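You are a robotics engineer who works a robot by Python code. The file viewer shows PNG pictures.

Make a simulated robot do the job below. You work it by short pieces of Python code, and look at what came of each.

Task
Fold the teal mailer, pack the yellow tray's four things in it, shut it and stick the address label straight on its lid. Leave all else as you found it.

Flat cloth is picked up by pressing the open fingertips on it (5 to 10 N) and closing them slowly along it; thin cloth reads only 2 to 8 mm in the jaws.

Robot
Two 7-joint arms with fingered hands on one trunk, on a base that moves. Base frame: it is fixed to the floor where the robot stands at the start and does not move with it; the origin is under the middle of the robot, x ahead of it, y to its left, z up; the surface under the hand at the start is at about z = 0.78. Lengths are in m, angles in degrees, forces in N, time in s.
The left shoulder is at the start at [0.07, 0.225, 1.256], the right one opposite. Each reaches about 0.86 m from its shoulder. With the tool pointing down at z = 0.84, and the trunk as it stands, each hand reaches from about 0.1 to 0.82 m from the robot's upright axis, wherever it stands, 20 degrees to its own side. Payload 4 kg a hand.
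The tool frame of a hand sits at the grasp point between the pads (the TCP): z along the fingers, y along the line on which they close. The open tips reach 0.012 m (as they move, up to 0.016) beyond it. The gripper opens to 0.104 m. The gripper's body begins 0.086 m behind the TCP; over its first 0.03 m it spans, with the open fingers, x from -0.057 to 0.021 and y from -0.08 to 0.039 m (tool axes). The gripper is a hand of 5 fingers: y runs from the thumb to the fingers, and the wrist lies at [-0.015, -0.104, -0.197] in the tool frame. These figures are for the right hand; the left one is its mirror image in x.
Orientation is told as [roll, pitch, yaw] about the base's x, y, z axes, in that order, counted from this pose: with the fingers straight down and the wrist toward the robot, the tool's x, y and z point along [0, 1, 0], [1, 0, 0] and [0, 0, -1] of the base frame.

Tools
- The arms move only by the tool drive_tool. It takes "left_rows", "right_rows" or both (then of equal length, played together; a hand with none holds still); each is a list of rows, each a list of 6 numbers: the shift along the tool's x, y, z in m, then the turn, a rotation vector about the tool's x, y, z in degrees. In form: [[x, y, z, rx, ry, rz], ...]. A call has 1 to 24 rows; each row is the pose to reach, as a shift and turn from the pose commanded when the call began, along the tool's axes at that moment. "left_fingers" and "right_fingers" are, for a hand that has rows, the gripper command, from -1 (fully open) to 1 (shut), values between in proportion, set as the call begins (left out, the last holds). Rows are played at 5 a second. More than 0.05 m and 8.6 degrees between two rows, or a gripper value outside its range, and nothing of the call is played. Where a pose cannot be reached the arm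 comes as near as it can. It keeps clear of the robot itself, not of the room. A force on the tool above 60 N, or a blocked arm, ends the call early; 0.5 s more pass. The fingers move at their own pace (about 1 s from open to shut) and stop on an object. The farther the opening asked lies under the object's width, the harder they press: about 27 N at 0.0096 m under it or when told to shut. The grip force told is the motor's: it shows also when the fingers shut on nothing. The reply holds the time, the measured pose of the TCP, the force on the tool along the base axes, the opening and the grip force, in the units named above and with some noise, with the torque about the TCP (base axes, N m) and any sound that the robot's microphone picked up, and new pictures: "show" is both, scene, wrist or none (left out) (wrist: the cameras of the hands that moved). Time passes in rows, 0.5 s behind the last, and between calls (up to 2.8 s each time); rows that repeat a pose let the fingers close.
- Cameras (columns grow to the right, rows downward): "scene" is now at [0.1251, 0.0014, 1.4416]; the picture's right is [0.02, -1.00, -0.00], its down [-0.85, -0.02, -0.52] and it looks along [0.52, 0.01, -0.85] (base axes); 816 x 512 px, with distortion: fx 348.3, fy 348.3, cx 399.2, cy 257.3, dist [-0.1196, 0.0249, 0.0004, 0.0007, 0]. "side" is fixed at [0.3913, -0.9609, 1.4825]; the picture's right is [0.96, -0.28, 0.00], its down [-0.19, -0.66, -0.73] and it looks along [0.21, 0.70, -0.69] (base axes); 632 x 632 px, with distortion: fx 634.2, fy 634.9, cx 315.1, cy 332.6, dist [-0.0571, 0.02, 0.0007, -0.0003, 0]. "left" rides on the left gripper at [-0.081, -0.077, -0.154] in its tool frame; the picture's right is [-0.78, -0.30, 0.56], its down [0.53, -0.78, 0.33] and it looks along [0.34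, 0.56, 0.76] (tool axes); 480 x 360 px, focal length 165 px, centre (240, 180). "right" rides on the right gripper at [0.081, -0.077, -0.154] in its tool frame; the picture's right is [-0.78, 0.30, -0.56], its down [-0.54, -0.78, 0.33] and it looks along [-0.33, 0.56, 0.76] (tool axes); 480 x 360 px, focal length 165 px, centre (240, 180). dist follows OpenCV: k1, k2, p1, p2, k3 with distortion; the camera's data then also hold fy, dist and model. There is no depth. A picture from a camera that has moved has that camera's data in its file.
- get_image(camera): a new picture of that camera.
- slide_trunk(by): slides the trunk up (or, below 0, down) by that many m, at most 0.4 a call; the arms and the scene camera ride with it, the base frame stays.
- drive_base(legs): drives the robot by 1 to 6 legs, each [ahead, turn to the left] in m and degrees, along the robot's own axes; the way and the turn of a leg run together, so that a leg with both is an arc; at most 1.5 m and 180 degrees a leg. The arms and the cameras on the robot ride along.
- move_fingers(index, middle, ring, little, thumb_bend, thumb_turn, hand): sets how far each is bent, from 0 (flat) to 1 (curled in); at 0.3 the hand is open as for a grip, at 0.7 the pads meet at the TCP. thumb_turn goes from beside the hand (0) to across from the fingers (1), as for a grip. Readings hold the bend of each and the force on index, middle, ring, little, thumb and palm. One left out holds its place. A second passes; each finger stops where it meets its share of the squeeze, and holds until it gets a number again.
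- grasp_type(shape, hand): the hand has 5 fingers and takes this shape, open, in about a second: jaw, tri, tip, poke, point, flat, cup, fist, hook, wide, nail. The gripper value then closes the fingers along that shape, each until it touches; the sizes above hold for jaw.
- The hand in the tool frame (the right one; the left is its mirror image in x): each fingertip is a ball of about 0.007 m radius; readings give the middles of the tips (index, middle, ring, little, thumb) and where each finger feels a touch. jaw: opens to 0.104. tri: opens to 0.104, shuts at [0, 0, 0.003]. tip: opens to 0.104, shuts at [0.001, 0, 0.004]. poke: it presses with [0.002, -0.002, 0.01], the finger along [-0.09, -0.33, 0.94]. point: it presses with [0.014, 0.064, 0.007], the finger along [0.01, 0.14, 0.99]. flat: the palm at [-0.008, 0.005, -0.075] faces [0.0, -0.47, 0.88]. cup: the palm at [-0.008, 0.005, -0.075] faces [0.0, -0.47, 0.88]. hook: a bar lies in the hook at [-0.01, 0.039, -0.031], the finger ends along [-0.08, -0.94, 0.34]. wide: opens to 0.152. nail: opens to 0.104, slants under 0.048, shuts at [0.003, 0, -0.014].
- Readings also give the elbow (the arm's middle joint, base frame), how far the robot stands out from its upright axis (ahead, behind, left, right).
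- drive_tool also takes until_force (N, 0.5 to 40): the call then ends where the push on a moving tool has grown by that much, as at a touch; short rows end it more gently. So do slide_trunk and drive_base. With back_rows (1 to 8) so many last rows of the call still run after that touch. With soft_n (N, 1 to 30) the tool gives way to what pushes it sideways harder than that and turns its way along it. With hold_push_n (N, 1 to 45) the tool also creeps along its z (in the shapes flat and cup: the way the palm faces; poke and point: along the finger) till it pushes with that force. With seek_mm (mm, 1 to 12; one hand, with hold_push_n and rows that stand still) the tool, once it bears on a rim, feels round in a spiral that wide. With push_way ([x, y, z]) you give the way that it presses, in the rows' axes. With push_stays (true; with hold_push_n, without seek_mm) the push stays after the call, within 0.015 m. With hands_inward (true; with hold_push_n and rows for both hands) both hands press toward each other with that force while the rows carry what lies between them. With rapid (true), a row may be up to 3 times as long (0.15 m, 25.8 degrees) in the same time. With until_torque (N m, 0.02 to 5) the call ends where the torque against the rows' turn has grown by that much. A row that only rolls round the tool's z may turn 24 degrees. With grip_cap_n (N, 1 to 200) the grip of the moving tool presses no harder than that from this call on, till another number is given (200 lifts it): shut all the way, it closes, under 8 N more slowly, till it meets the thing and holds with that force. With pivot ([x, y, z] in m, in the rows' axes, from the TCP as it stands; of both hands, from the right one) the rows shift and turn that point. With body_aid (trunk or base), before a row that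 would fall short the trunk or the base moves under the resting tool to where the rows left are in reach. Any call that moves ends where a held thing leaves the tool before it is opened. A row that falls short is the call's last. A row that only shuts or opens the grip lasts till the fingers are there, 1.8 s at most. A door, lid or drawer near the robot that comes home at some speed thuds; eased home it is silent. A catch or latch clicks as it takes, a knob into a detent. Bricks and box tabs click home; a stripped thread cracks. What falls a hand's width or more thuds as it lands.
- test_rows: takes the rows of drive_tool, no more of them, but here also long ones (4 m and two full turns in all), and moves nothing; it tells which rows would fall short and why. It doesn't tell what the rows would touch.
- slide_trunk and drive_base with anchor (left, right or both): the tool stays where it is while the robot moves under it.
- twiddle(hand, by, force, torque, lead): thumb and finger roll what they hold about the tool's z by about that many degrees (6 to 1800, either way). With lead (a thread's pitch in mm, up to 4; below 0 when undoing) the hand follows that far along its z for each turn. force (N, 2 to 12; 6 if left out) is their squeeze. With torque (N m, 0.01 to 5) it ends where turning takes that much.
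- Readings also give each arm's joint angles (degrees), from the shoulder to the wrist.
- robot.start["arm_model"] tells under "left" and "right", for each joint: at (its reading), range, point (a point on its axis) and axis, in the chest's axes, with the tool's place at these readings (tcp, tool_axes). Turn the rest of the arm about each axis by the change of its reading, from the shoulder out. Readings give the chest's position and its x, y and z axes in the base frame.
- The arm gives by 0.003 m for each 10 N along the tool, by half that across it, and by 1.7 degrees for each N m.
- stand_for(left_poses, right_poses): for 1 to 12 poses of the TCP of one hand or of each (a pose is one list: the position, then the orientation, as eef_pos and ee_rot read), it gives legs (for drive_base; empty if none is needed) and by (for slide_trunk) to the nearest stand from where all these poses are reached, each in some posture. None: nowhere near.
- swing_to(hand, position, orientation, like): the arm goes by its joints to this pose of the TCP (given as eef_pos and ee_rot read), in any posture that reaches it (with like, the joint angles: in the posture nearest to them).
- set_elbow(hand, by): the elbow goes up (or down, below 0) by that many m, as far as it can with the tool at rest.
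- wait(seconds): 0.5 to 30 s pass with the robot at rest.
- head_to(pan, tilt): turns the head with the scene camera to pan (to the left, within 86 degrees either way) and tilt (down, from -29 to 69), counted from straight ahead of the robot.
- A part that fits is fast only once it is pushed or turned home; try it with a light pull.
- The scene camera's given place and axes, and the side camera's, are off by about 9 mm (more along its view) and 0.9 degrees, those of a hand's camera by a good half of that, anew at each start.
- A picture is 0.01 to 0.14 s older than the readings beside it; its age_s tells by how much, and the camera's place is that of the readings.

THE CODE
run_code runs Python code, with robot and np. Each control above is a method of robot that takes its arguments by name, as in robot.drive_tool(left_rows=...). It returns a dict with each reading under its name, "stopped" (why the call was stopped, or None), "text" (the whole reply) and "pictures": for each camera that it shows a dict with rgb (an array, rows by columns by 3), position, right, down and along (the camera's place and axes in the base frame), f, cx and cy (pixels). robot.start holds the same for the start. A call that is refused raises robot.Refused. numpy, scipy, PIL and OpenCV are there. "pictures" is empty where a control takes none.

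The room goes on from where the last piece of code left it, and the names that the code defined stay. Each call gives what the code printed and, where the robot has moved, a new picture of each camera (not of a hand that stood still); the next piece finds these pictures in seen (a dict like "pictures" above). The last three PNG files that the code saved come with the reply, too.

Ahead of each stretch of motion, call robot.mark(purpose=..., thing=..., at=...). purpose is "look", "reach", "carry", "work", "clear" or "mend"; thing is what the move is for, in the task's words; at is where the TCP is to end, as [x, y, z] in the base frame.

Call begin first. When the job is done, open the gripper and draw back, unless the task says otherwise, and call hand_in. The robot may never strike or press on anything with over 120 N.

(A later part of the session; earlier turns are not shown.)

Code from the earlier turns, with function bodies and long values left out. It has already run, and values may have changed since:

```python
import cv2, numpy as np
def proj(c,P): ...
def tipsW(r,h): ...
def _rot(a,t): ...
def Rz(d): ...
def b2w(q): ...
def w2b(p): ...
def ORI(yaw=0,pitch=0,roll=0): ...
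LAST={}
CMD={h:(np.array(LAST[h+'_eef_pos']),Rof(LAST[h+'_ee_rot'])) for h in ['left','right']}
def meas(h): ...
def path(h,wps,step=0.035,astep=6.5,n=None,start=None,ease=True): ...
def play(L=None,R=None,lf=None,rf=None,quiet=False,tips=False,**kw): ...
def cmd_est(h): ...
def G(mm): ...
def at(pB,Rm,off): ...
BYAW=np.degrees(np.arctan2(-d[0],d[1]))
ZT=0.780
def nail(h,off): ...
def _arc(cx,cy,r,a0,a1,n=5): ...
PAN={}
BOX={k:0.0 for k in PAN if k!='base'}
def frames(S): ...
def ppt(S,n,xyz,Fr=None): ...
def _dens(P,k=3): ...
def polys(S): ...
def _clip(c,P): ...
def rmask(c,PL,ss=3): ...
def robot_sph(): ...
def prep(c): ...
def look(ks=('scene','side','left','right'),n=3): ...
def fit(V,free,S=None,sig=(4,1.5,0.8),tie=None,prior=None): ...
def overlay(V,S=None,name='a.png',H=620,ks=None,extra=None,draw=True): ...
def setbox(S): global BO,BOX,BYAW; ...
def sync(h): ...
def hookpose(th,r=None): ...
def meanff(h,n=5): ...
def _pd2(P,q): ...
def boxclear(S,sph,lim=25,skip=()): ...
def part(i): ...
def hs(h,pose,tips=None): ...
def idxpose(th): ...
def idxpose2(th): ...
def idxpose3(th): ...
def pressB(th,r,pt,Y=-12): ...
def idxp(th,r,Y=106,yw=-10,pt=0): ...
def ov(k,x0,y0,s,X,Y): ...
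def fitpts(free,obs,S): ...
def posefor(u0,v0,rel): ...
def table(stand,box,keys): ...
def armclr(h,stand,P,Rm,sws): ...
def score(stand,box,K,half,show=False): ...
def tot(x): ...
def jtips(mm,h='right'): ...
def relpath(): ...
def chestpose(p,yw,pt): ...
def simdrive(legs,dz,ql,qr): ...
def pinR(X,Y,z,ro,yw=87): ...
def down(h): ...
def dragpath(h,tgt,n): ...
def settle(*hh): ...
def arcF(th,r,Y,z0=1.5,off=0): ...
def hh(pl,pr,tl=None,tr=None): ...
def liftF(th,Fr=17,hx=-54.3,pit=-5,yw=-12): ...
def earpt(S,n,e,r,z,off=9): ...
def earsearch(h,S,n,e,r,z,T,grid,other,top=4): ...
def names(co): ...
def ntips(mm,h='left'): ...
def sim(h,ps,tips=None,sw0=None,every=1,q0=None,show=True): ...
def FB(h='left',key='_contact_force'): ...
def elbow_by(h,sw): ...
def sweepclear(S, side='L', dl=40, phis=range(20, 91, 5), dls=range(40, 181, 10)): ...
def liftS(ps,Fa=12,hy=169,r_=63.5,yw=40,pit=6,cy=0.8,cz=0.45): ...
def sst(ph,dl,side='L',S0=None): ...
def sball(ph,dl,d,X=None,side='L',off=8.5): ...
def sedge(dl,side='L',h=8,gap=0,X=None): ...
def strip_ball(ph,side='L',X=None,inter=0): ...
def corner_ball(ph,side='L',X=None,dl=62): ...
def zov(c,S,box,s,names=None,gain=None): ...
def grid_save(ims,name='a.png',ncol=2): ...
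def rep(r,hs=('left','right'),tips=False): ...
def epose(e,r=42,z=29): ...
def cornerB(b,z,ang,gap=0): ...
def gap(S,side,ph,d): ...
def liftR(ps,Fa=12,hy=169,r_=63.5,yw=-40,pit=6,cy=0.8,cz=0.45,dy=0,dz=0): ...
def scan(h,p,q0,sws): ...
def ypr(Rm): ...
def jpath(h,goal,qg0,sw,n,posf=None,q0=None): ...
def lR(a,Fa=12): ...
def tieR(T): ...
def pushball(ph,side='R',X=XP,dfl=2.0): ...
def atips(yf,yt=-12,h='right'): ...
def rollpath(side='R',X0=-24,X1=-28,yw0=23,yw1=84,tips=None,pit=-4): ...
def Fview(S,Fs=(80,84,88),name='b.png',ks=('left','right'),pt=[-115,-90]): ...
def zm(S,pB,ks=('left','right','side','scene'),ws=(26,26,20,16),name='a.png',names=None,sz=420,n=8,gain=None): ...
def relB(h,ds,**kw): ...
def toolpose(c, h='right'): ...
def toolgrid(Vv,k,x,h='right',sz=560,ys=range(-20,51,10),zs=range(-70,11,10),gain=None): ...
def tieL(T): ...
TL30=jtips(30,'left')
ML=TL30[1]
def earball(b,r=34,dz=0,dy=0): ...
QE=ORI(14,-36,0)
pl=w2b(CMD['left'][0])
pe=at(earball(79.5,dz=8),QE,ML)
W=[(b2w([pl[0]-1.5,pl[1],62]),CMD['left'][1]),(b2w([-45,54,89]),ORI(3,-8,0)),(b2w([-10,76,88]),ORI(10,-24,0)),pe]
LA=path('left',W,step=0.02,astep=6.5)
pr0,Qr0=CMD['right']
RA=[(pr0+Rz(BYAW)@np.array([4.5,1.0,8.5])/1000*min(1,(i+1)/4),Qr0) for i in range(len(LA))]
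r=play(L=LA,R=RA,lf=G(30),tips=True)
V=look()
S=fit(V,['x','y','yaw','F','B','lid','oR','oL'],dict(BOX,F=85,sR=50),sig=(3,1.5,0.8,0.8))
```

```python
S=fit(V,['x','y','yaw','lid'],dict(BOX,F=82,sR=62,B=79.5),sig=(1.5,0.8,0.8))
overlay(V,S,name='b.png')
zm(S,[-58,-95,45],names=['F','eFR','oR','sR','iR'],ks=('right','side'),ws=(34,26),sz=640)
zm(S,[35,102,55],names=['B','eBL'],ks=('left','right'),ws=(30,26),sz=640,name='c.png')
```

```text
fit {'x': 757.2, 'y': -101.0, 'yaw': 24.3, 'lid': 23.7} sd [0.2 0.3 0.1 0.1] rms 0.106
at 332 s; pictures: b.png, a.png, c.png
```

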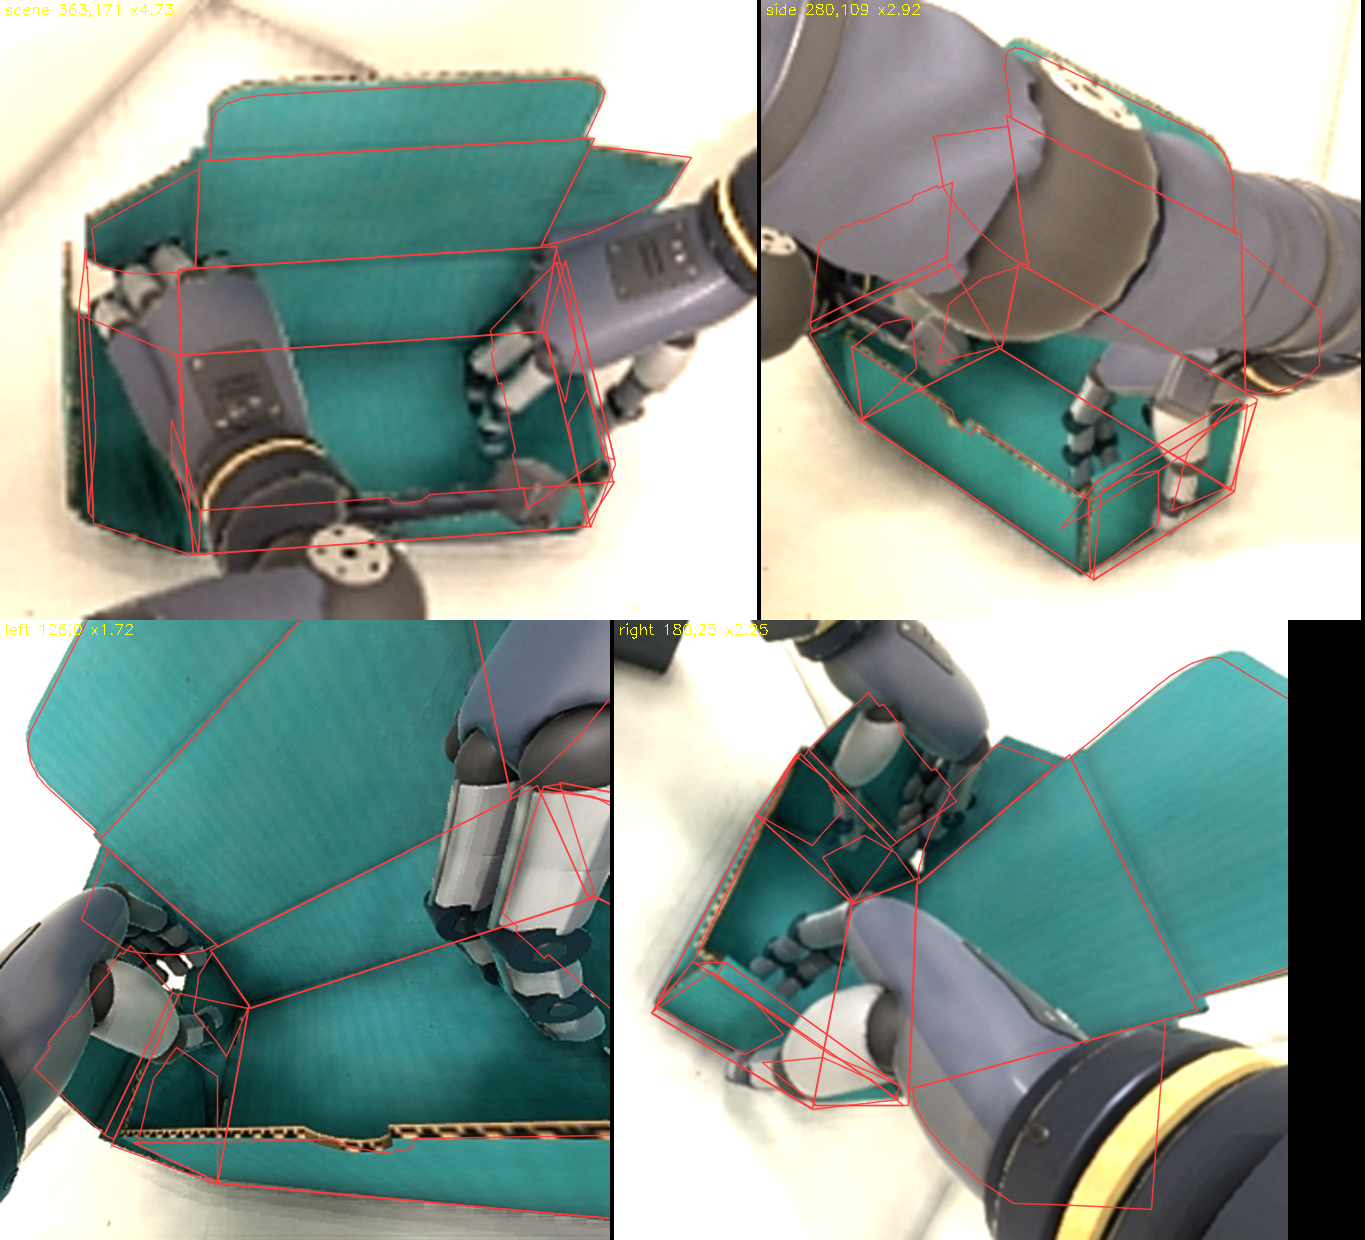

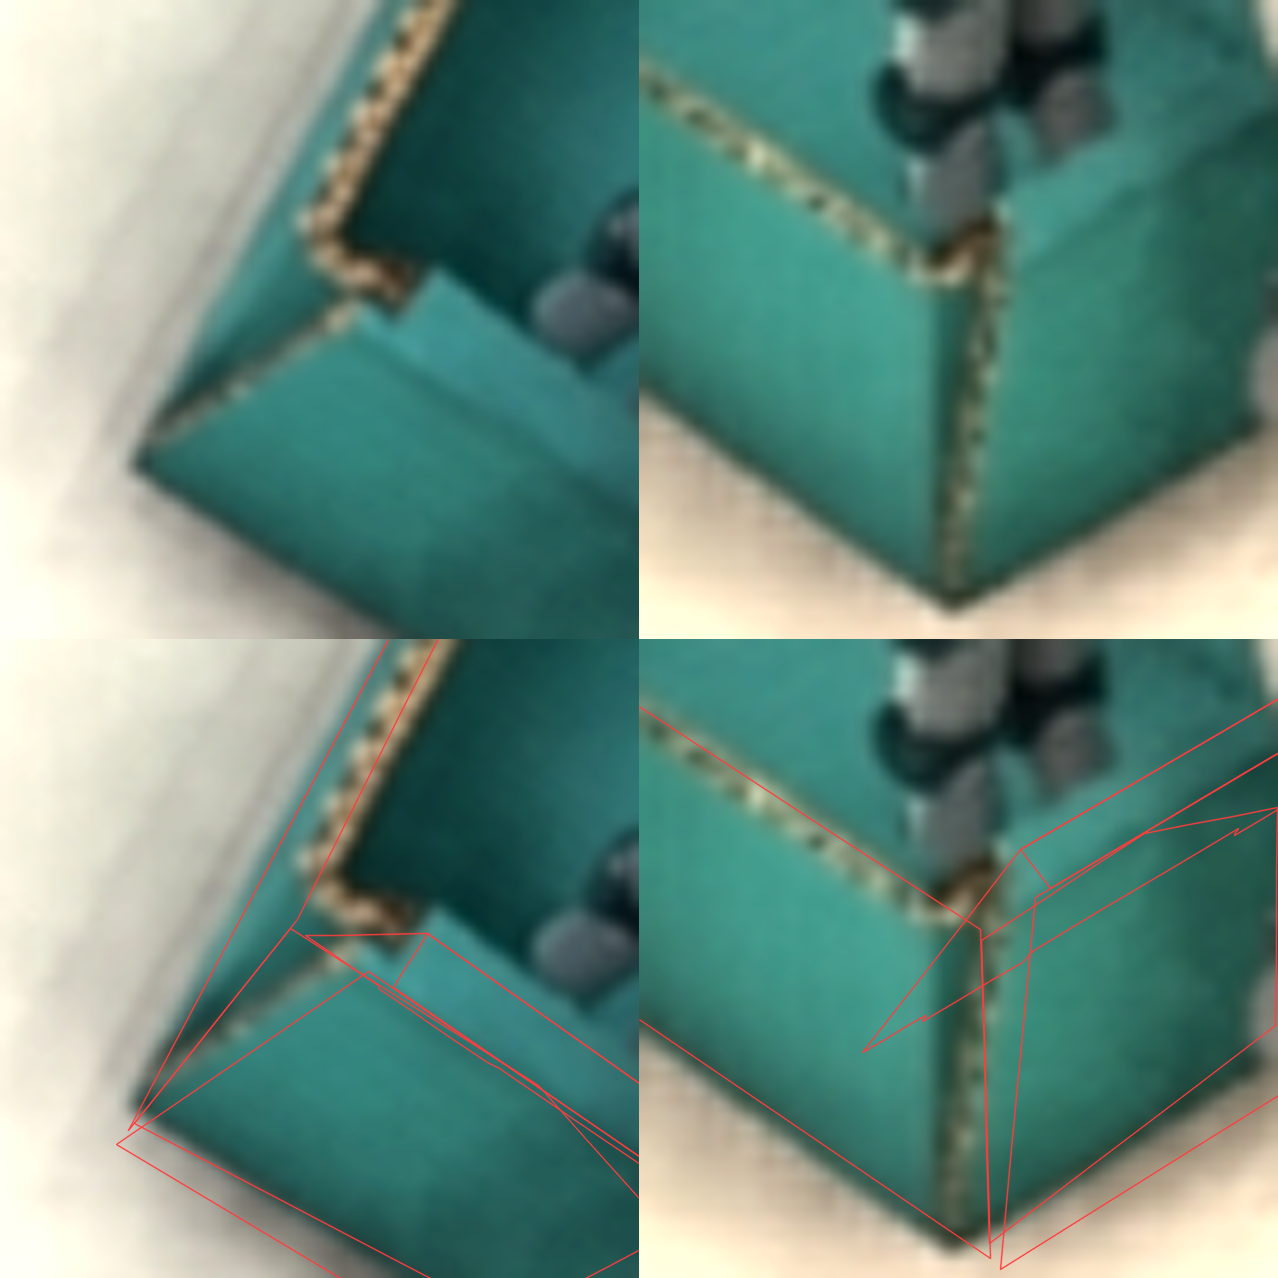

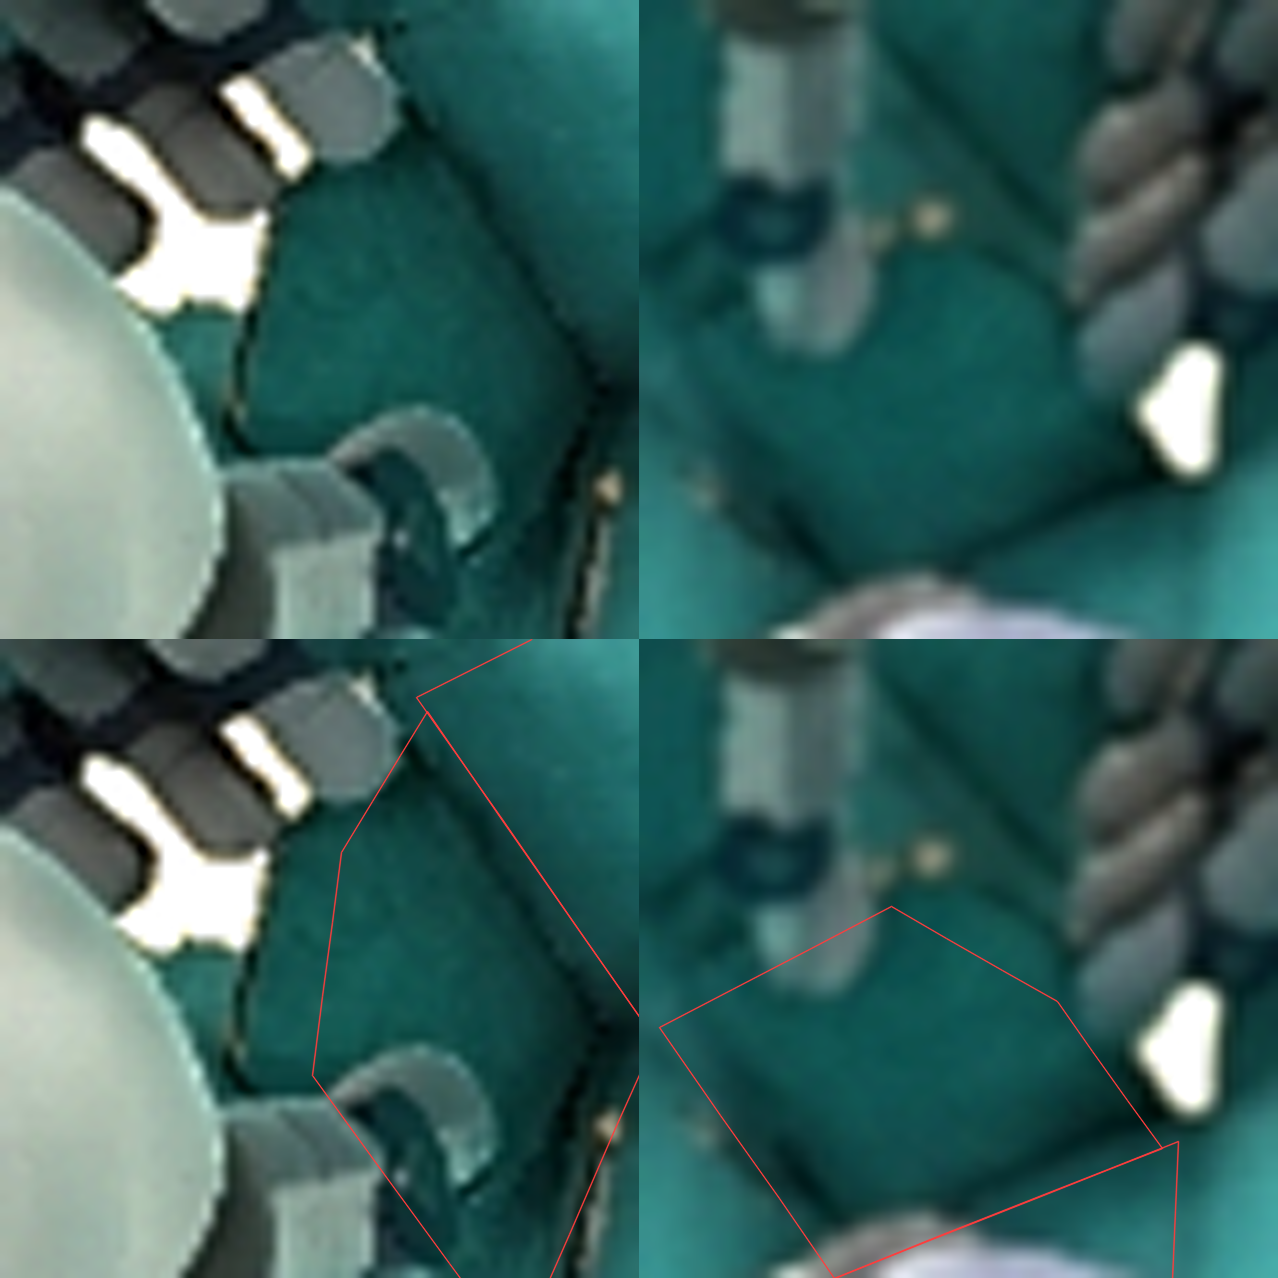

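```python
def zpix(k,pB,w,sz,xy):
    c=V[k]; u,v=proj(c,np.array([b2w(pB)]))[0].astype(int); H,W_=c['rgb'].shape[:2]; u=int(np.clip(u,w,W_-w)); v=int(np.clip(v,w,H-w))
    return (c,np.array([u-w,v-w])+np.array(xy)/(sz/(2*w))-0.5)
A_=[-58,-95,45]; C_=[35,102,55]
obs=[('eBL',[106,157],[zpix('left',C_,30,640,(232,425)),zpix('right',C_,26,640,(930-639,215))]),
     ('eBL',[119.5,131],[zpix('left',C_,30,640,(268,208))]),
     ('base',[60,98.5,1.5],[zpix('left',C_,30,640,(603,392))]),
     ('base',[-62.5,-103,0],[zpix('right',A_,34,640,(137,463)),zpix('side',A_,26,640,(955-639,603))]),
     ('F',[-124,-98.5],[zpix('right',A_,34,640,(320,240)),zpix('side',A_,26,640,(935-639,275))]),
     ('oR',[-62,-166.5],[zpix('right',A_,34,640,(358,308)),zpix('side',A_,26,640,(995-639,268))])]
S=fitpts(['x','y','yaw','B','eBL','F','oR'],obs,dict(BOX))
S=fit(V,['lid','tuck','fL','fR','oL'],S,sig=(3,1.5,0.8))
overlay(V,S,name='b.png')
print('middle tip',np.round(w2b(tipsW(LAST,'left')[1]),1),'kink',np.round(w2b(ppt(S,'eBL',[119.5,131])[0]),1),'tip',np.round(w2b(ppt(S,'eBL',[106,157])[0]),1))
```

```text
{'x': 754.6, 'y': -95.5, 'yaw': 23.8, 'B': 76.6, 'eBL': 77.8, 'F': 82.9, 'oR': 86.9} [-1.1  0.3  0.2  0.9  1.7  0.4  3.   2.8 -1.  -0.2  0.5  0.8  0.9 -2.1
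  0.1 -1.2  1.1  0.1  1.7 -1.2]
fit {'lid': 26.0, 'tuck': 2.0, 'fL': 27.4, 'fR': 4.0, 'oL': 42.0} sd [0.1 0.5 2.2 5.5 0.7] rms 0.126
middle tip [ 39.1 101.8  76.6] kink [ 49.2 107.   64.9] tip [ 21.4 112.9  57.7]
at 332 s; pictures: b.png
```

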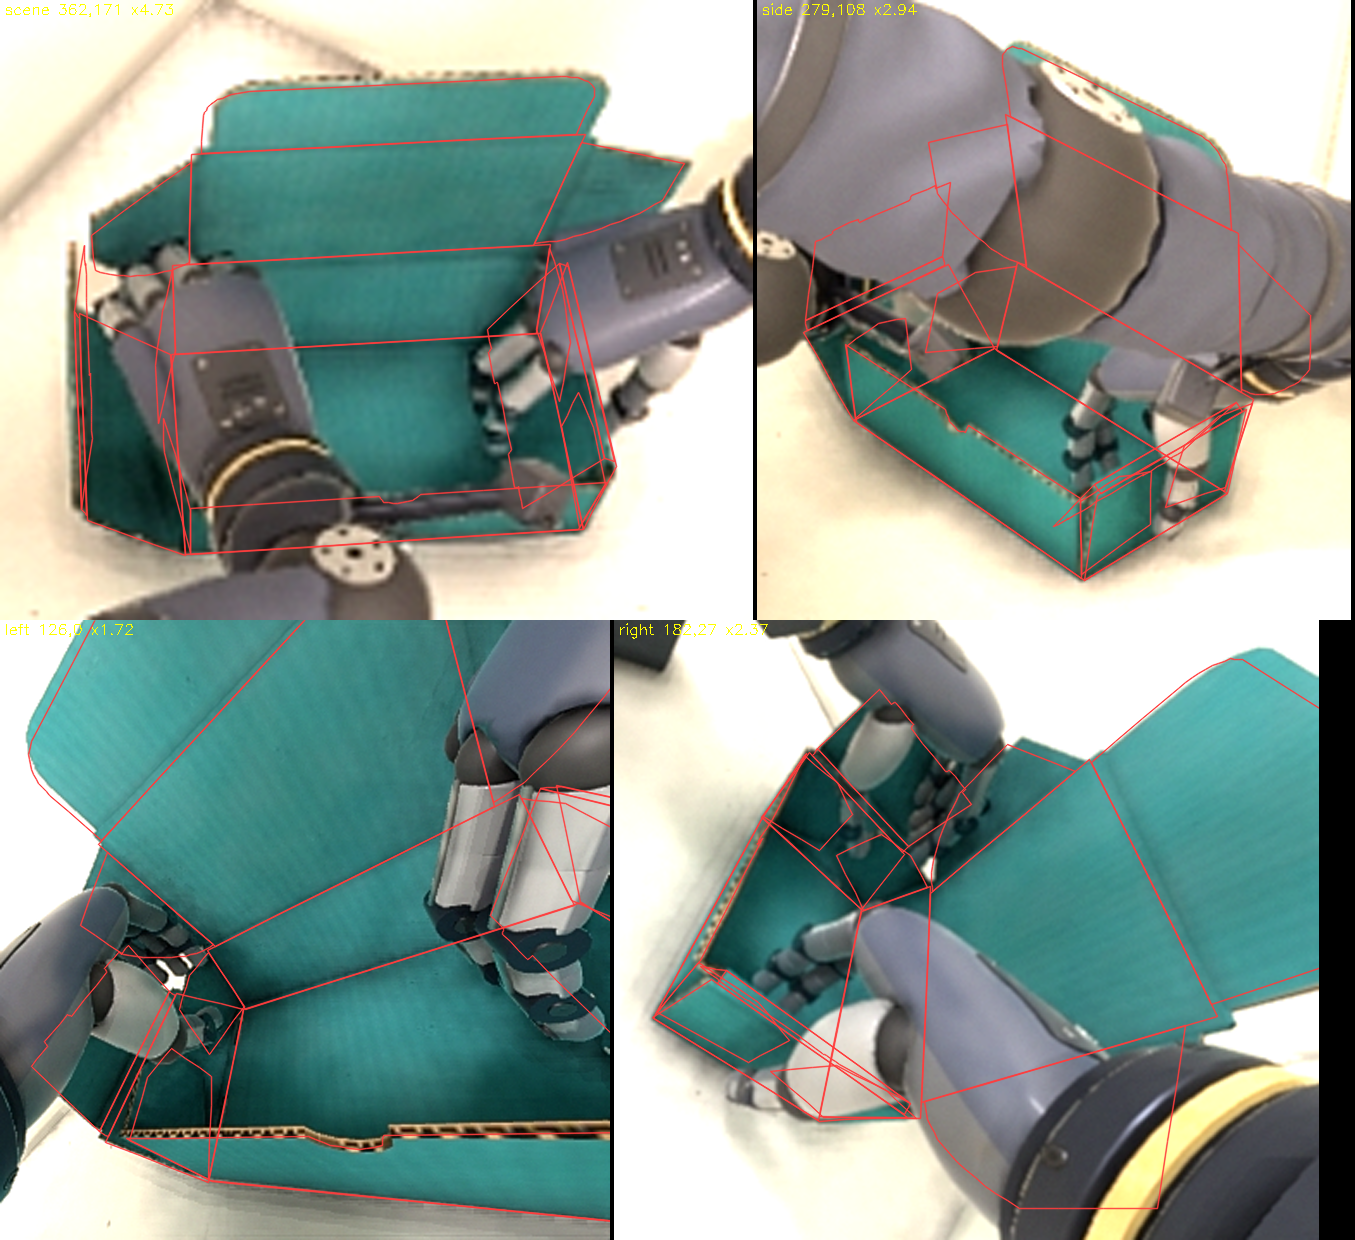

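```python
def frames(S):
    Fr={}
    def get(n):
        if n in Fr: return Fr[n]
        par,hp,ax,_=PAN[n]
        if par is None:
            Rm=Rz(S['yaw']); t=np.array([S['x'],S['y'],ZT*1000+1.5]); a=S.get('tilt',0); b=S.get('tip',0)
            if a:
                Q=_rot(np.array([1.,0,0]),np.radians(a)); h=np.array([0,-104. if a>0 else 104.,-1.5]); t=t+Rm@(h-Q@h); Rm=Rm@Q
            if b:
                Q=_rot(np.array([0,1.,0]),np.radians(b)); h=np.array([63. if b>0 else -63.,0,-1.5]); t=t+Rm@(h-Q@h); Rm=Rm@Q
            Fr[n]=(Rm,t)
        else:
            Rp,tp=get(par); Q=_rot(np.array(ax,float),np.radians(S[n])); h=np.array([hp[0],hp[1],0.])
            Fr[n]=(Rp@Q,tp+Rp@(h-Q@h))
        return Fr[n]
    for n in PAN: get(n)
    return Fr
S=fit(V,['x','y','yaw','tilt','B','lid','oL','fL'],dict(BOX,F=83,sR=62,tilt=1.5),sig=(3,1.5,0.8,0.8))
S2=fitpts(['eBL','F','oR'],obs,S)
overlay(V,S2,name='b.png')
print('middle tip',np.round(w2b(tipsW(LAST,'left')[1]),1),'kink',np.round(w2b(ppt(S2,'eBL',[119.5,131])[0]),1),'tip',np.round(w2b(ppt(S2,'eBL',[106,157])[0]),1))
```

```text
fit {'x': 755.0, 'y': -96.7, 'yaw': 24.5, 'tilt': 1.3, 'B': 81.1, 'lid': 20.5, 'oL': 45.5, 'fL': 19.3} sd [0.1 0.2 0.1 0.1 0.1 0.1 0.8 2.3] rms 0.047
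{'eBL': 81.3, 'F': 81.6, 'oR': 90.2} [-0.1  2.2 -1.7 -0.1  0.9  0.9  1.5  1.3 -1.   1.6  1.8  1.1 -0.9  0.3
  1.4 -0.   2.2  0.4  2.1 -1.6]
middle tip [ 39.1 101.8  76.6] kink [ 42.7 102.9  68.2] tip [ 15.2 107.1  59. ]
at 332 s; pictures: b.png
```

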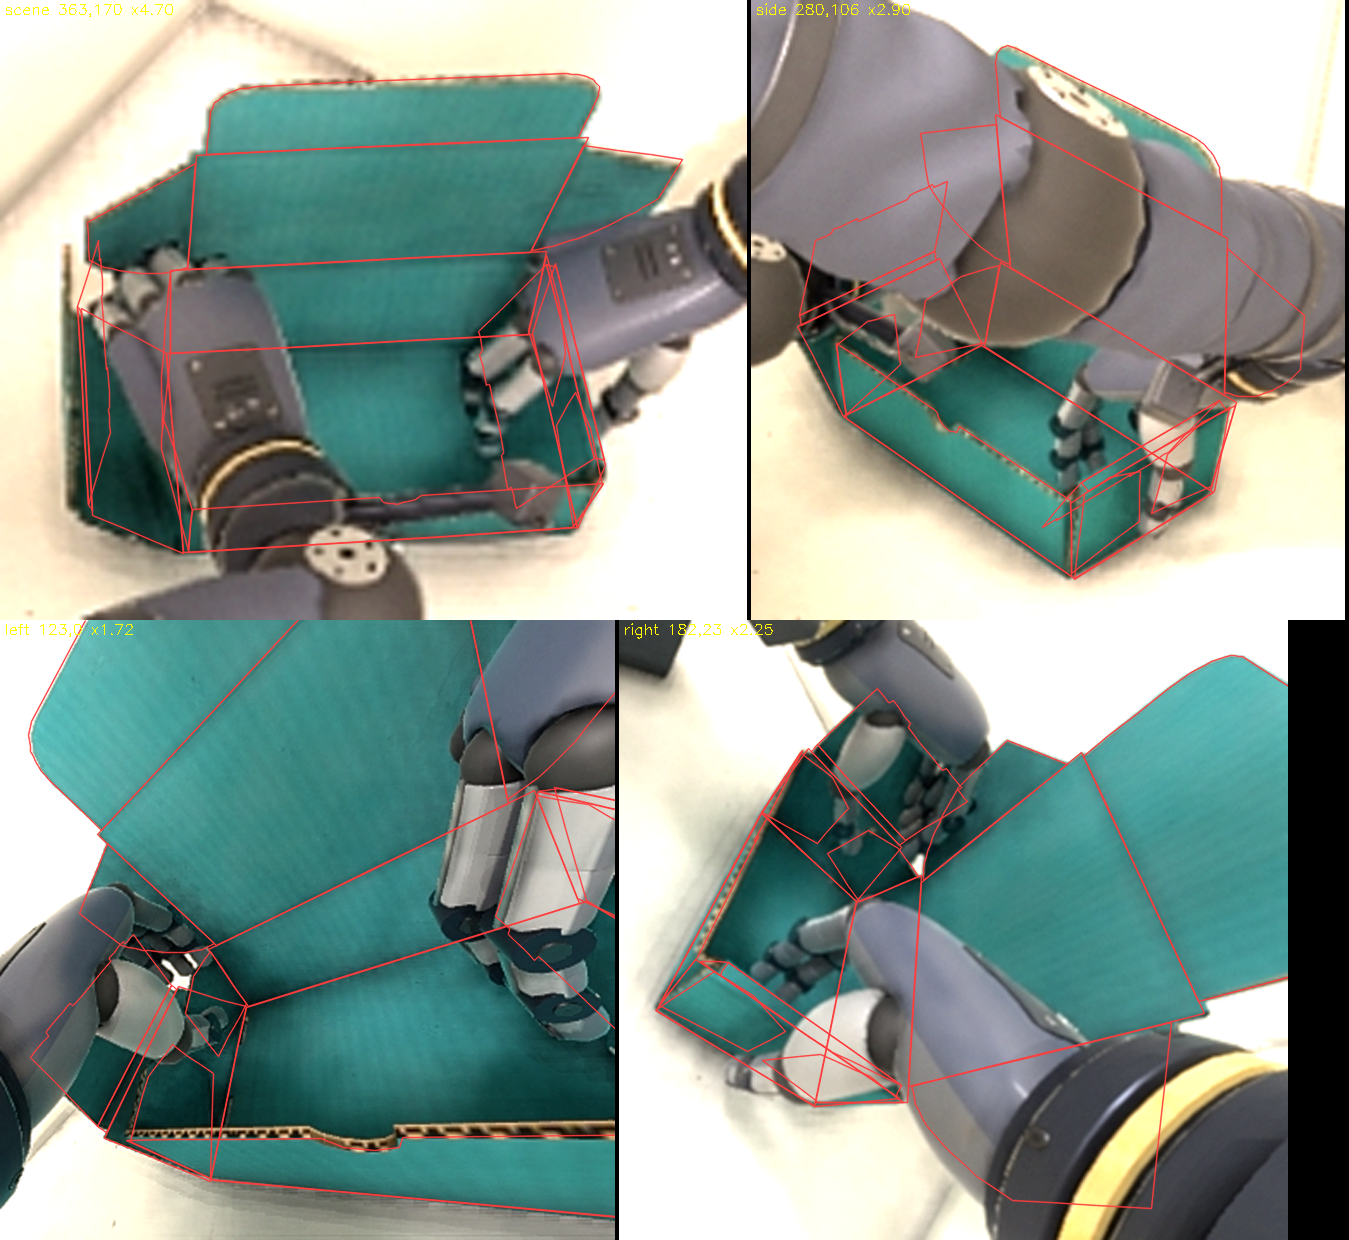

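```python
setbox(dict(S2,tilt=0,oL=41))
ML=np.array(LAST['left_fingertips'][1]); sync('left'); QE=CMD['left'][1]
print(np.round(w2b(CMD['left'][0]+QE@ML),1),[np.round(earball(b),1) for b in (81,85,89)])
LB=[at(earball(b,dz=dz,dy=dy)+[dx,0,0],QE,ML) for b,dz,dy,dx in ((81,4,-1.0,1),(81,0.5,-0.3,1),(81.5,-2,0,0.5),(83.5,-3.5,0,0),(86,-4.5,0,-0.5),(88,-5,0,-1),(89,-5,0,-1.5),(89,-5,0,-1.5))]
robot.mark(purpose='mend',thing='teal mailer: back wall',at=list(map(float,LB[-1][0])))
r=play(L=LB,tips=True); rep(r,('right',))
print([None if t is None else nail('left',t).tolist() for t in r.get('left_touch',[])])
V=look()
S=fit(V,['x','y','yaw','B','lid','tilt'],dict(BOX,B=87,tilt=0.2),sig=(3,1.5,0.8,0.8))
overlay(V,S,name='b.png')
```

```text
[ 36.6 102.1  76.6] [array([ 37.1, 105.1,  70. ]), array([ 32.9, 105.1,  68.2]), array([ 28.9, 105.1,  66. ])]
t 334.0 stopped None
  left B [10.6 89.3 57.6] rot [0.3, -37.0, 38.4] FB [ 1.38  0.14 11.3 ] w 0.0322 ff [0.0, 10.9, 0.0, 0.0, 0.0, 0.1] q [27.7, -1.2, -71.5, 57.2, -50.6, -74.4, 106.4] sw 38 ('disp', 55)
    touch [None, [0.0088, 0.021, 0.0125], None, None, None]
    tips B [[31.8, 88.3, 67.1], [28.8, 105.0, 67.9], [20.3, 119.6, 71.3], [11.8, 132.7, 81.0], [-6.4, 85.0, 40.6]]
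t 334.0 stopped None
  right B [-17.2 -96.8  34.4] rot [-1.3, -1.8, 114.8] FB [ 0.17  6.41 19.  ] w 0.0453 ff [0.3, 0.6, 20.1, 0.0, 0.0, 0.4] q [53.6, 22.9, -78.8, 36.3, 116.8, -61.5, -103.5] sw 83 ('back', 61)
    touch [[0.0061, 0.0353, 0.008], [-0.0165, 0.0355, 0.0111], [-0.0271, -0.0016, -0.0362], None, None]
[None, [32.0, 103.7, 60.3], None, None, None]
fit {'x': 754.1, 'y': -97.2, 'yaw': 24.7, 'B': 88.9, 'lid': 20.5, 'tilt': -0.9} sd [0.1 0.2 0.1 0.1 0.1 0.1] rms 0.104
at 335 s; pictures: scene, left, side, b.png
```

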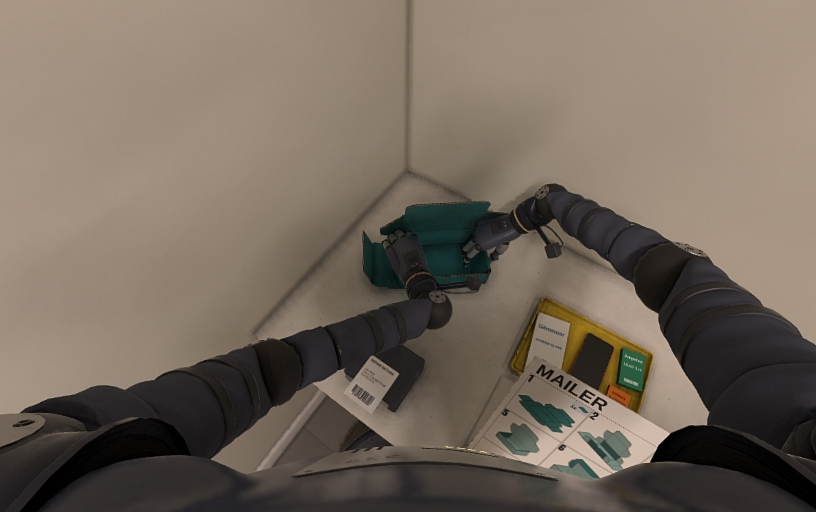

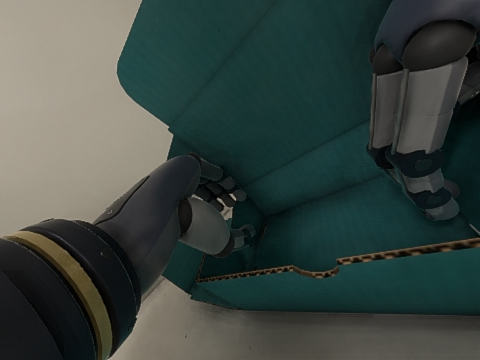

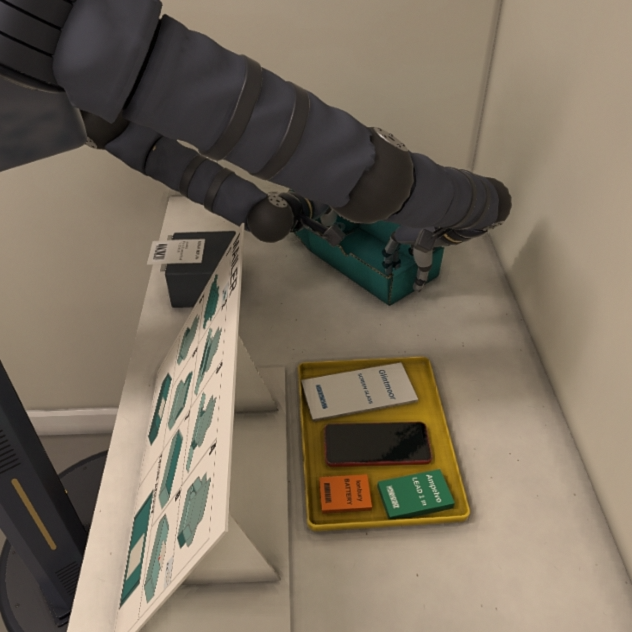

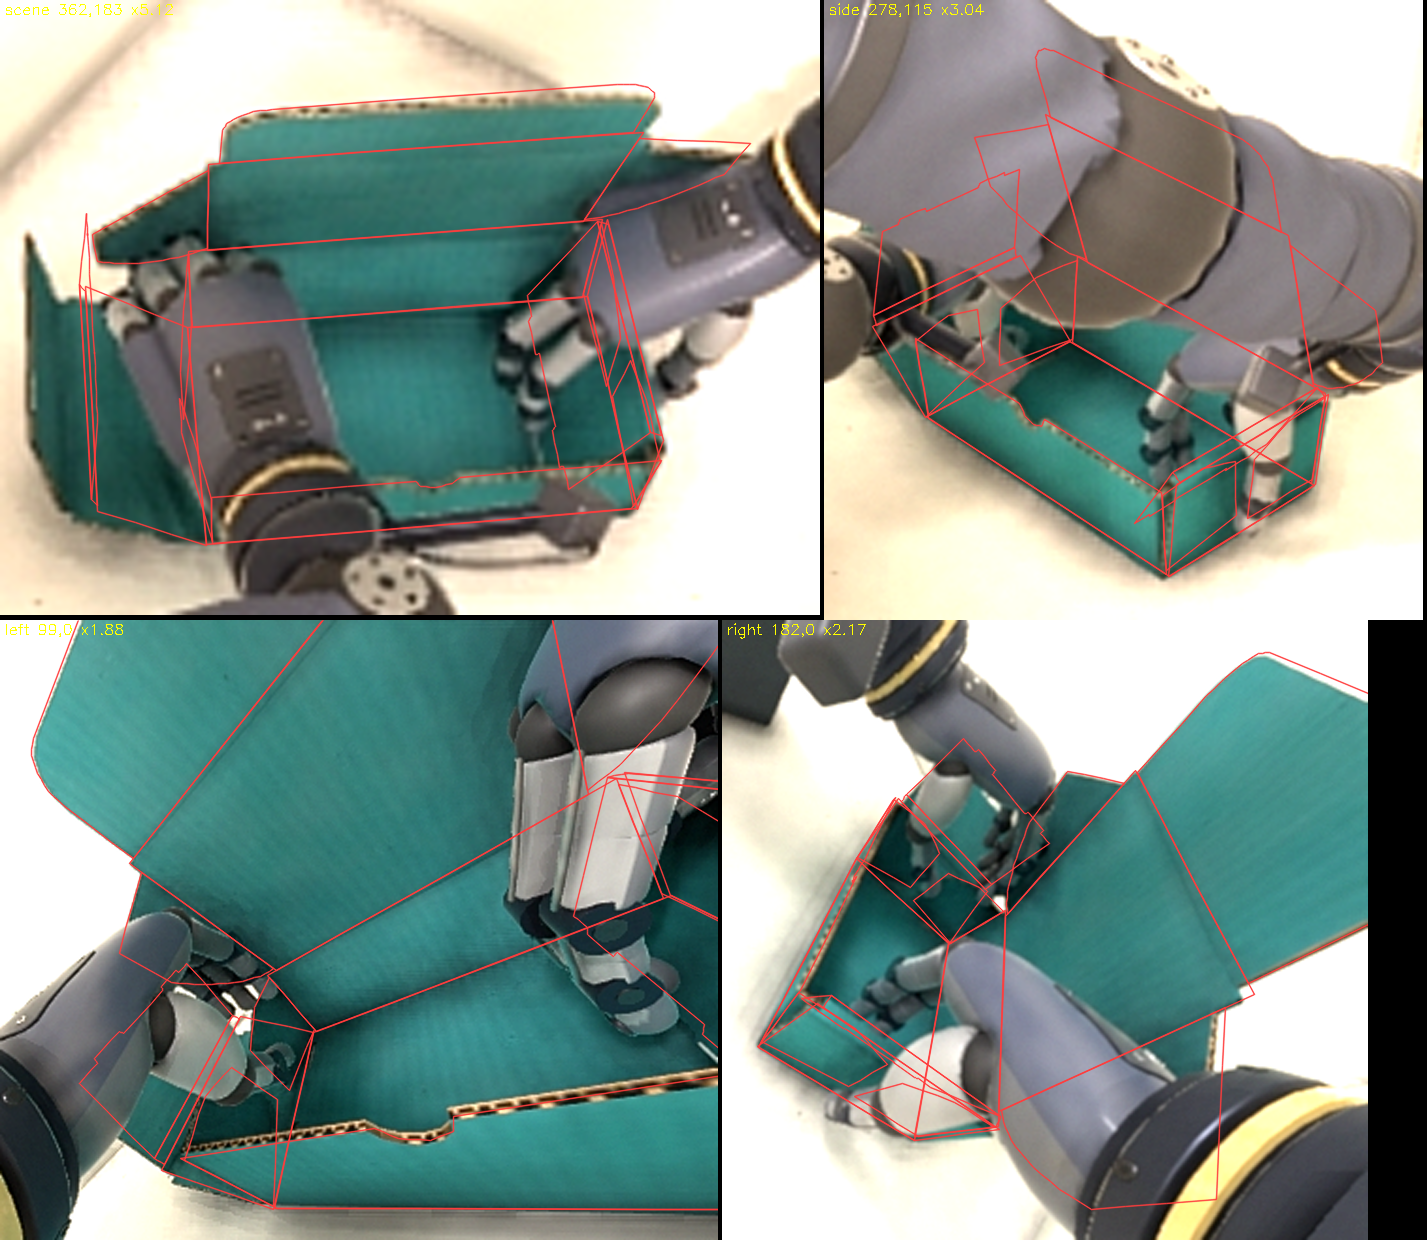

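```python
robot.mark(purpose='work',thing='teal mailer: right inner wall',at=list(map(float,meas('right')[0])))
r=robot.move_fingers(index=0.72,middle=0.72,thumb_bend=0.69,hand='right'); rep(r,tips=True); print(LAST['right_bend'])
print([None if t is None else nail('right',t).tolist() for t in r.get('right_touch',[])])
V=look()
S=fit(V,['x','y','yaw','B','lid','oL','sL','fR'],dict(BOX,B=89,oL=22,tilt=0),sig=(3,1.5,0.8,0.8),tie=tieL)
overlay(V,dict(S,sR=80,iR=90),name='b.png')
```

```text
t 335.8 stopped None
  left B [10.5 89.1 58.1] rot [0.3, -37.1, 38.4] FB [ 1.01  0.53 10.9 ] w 0.031 ff [0.0, 10.8, 0.0, 0.2, 0.0, 0.1] q [27.7, -1.2, -71.5, 57.3, -50.6, -74.4, 106.3] sw 38 ('disp', 56)
    touch [None, [0.008, 0.0205, 0.0117], None, None, None]
    tips B [[31.7, 88.1, 67.6], [27.5, 104.9, 68.4], [20.2, 119.4, 71.8], [11.7, 132.5, 81.6], [-6.4, 84.8, 41.1]]
  right B [-18.6 -99.4  33.8] rot [-1.7, -1.4, 114.9] FB [-1.85  5.35 19.4 ] w 0.014 ff [3.0, 0.0, 31.1, 0.0, 8.8, 0.0] q [53.6, 23.2, -79.0, 36.8, 116.5, -61.2, -103.4] sw 84 ('back', 61)
    touch [[0.007, 0.0132, 0.0066], None, [-0.0274, 0.002, -0.0357], None, [-0.0007, -0.0043, 0.0027]]
    tips B [[-25.5, -82.0, 29.3], [-7.1, -77.7, 30.3], [7.0, -107.9, 96.8], [16.9, -110.6, 101.9], [-17.4, -109.8, 30.4]]
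[0.6, 0.59, 1.0, 1.0, 0.69, 1.0]
[[-25.5, -86.1, 27.3], None, [7.8, -98.1, 70.3], None, [-17.7, -103.6, 31.0]]
fit {'x': 754.5, 'y': -95.9, 'yaw': 24.1, 'B': 89.4, 'lid': 20.6, 'oL': 19.6, 'sL': 28.5, 'fR': -3.4} sd [ 0.1  0.2  0.1  0.1  0.1  0.6  0.4 10.5] rms 0.051
at 336 s; pictures: scene, right, side, b.png
```

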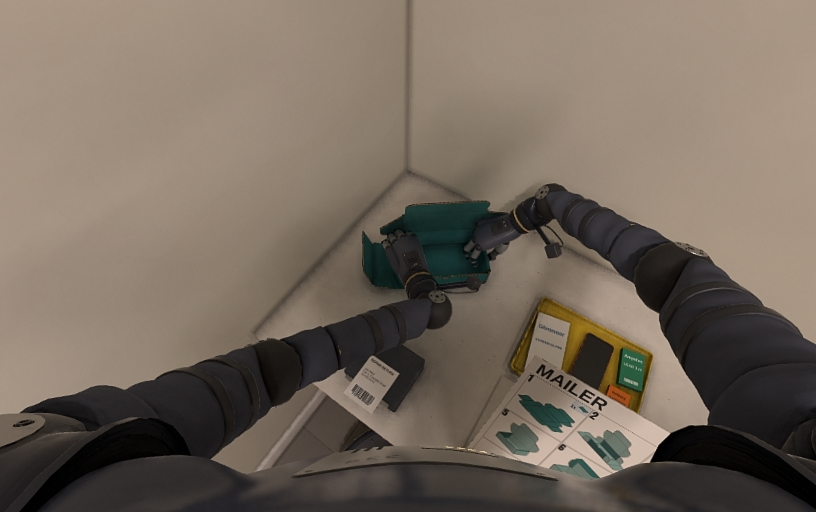

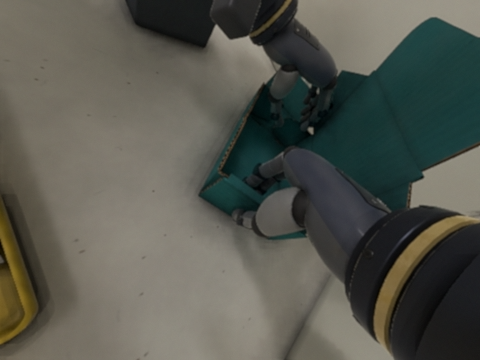

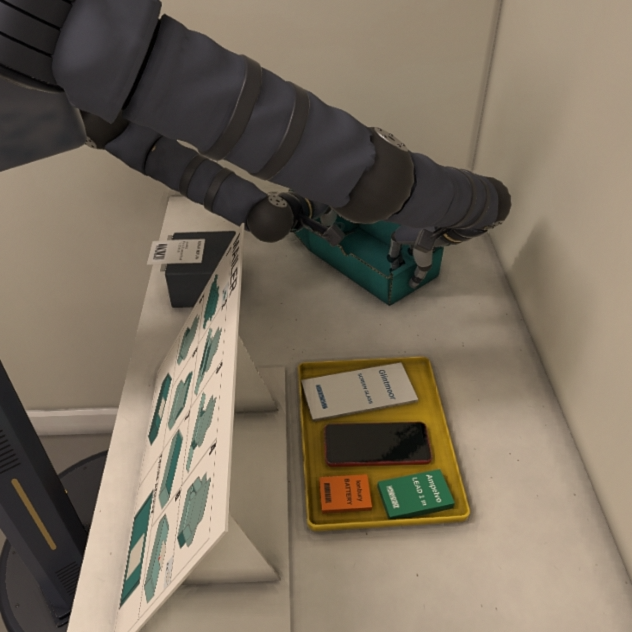

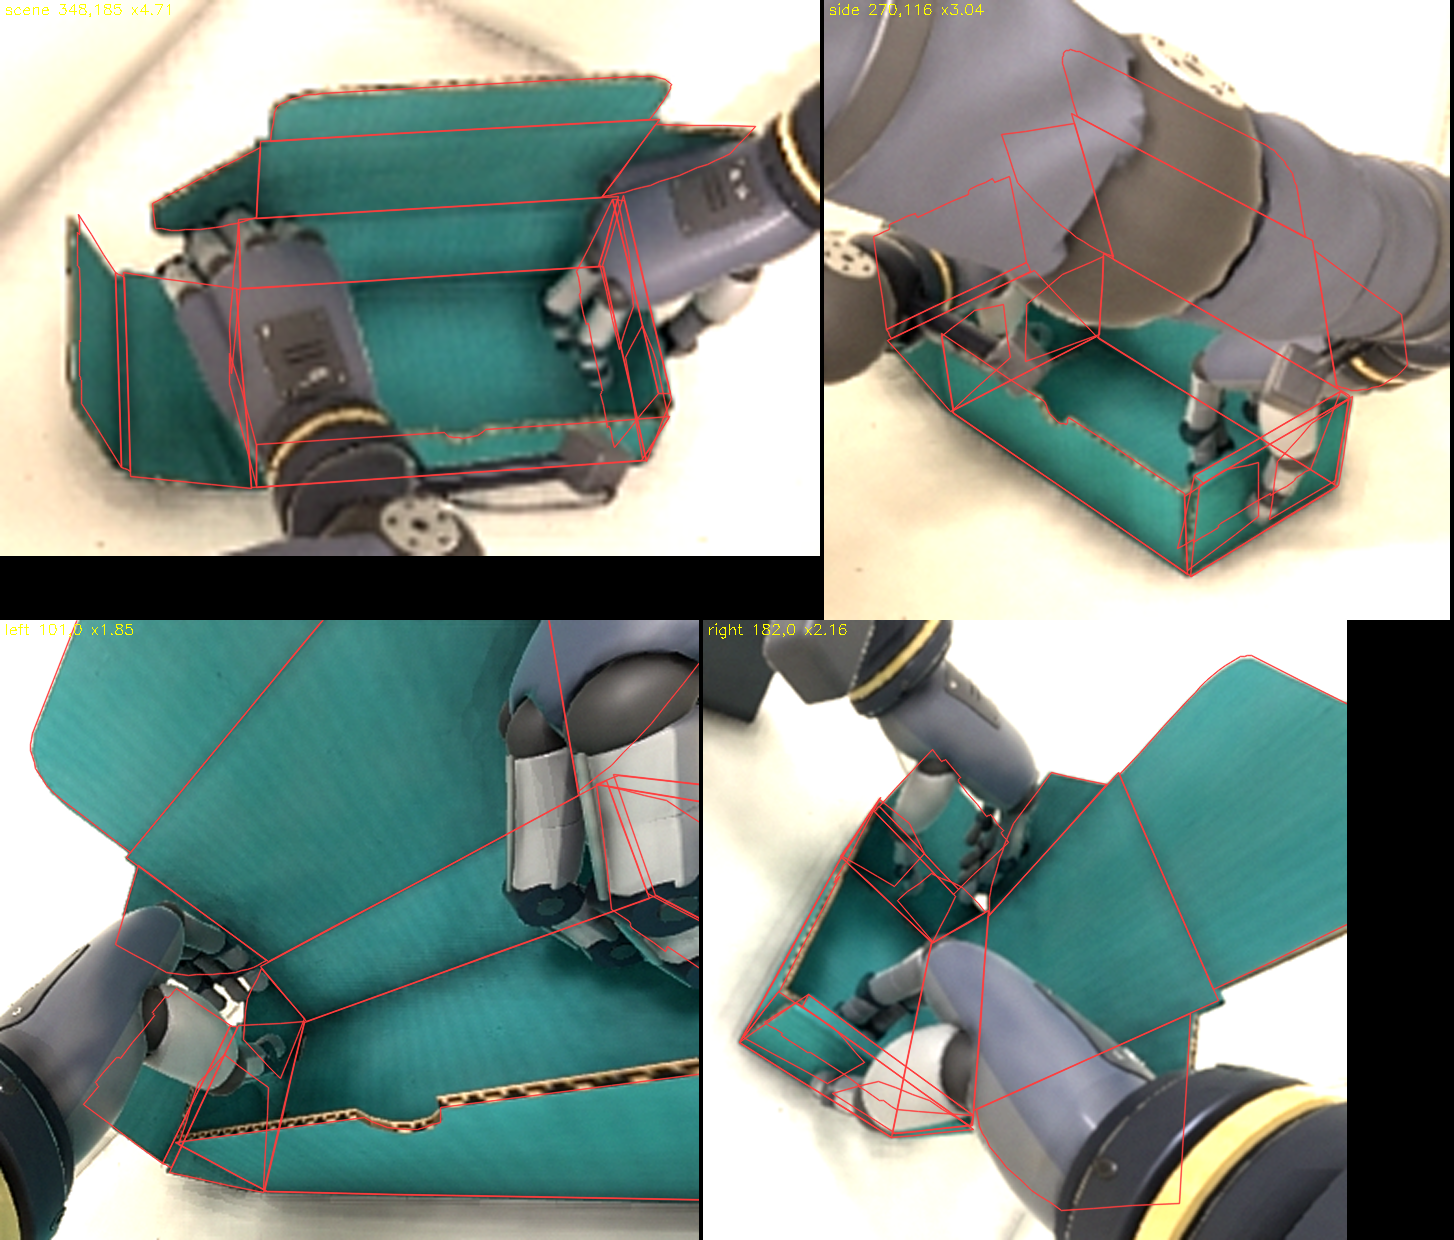

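```python
V=look()
zm(S,(0,-100,50),('scene','side','right'),(40,50,120),'a.png')
```

```text
at 336 s; pictures: a.png
```

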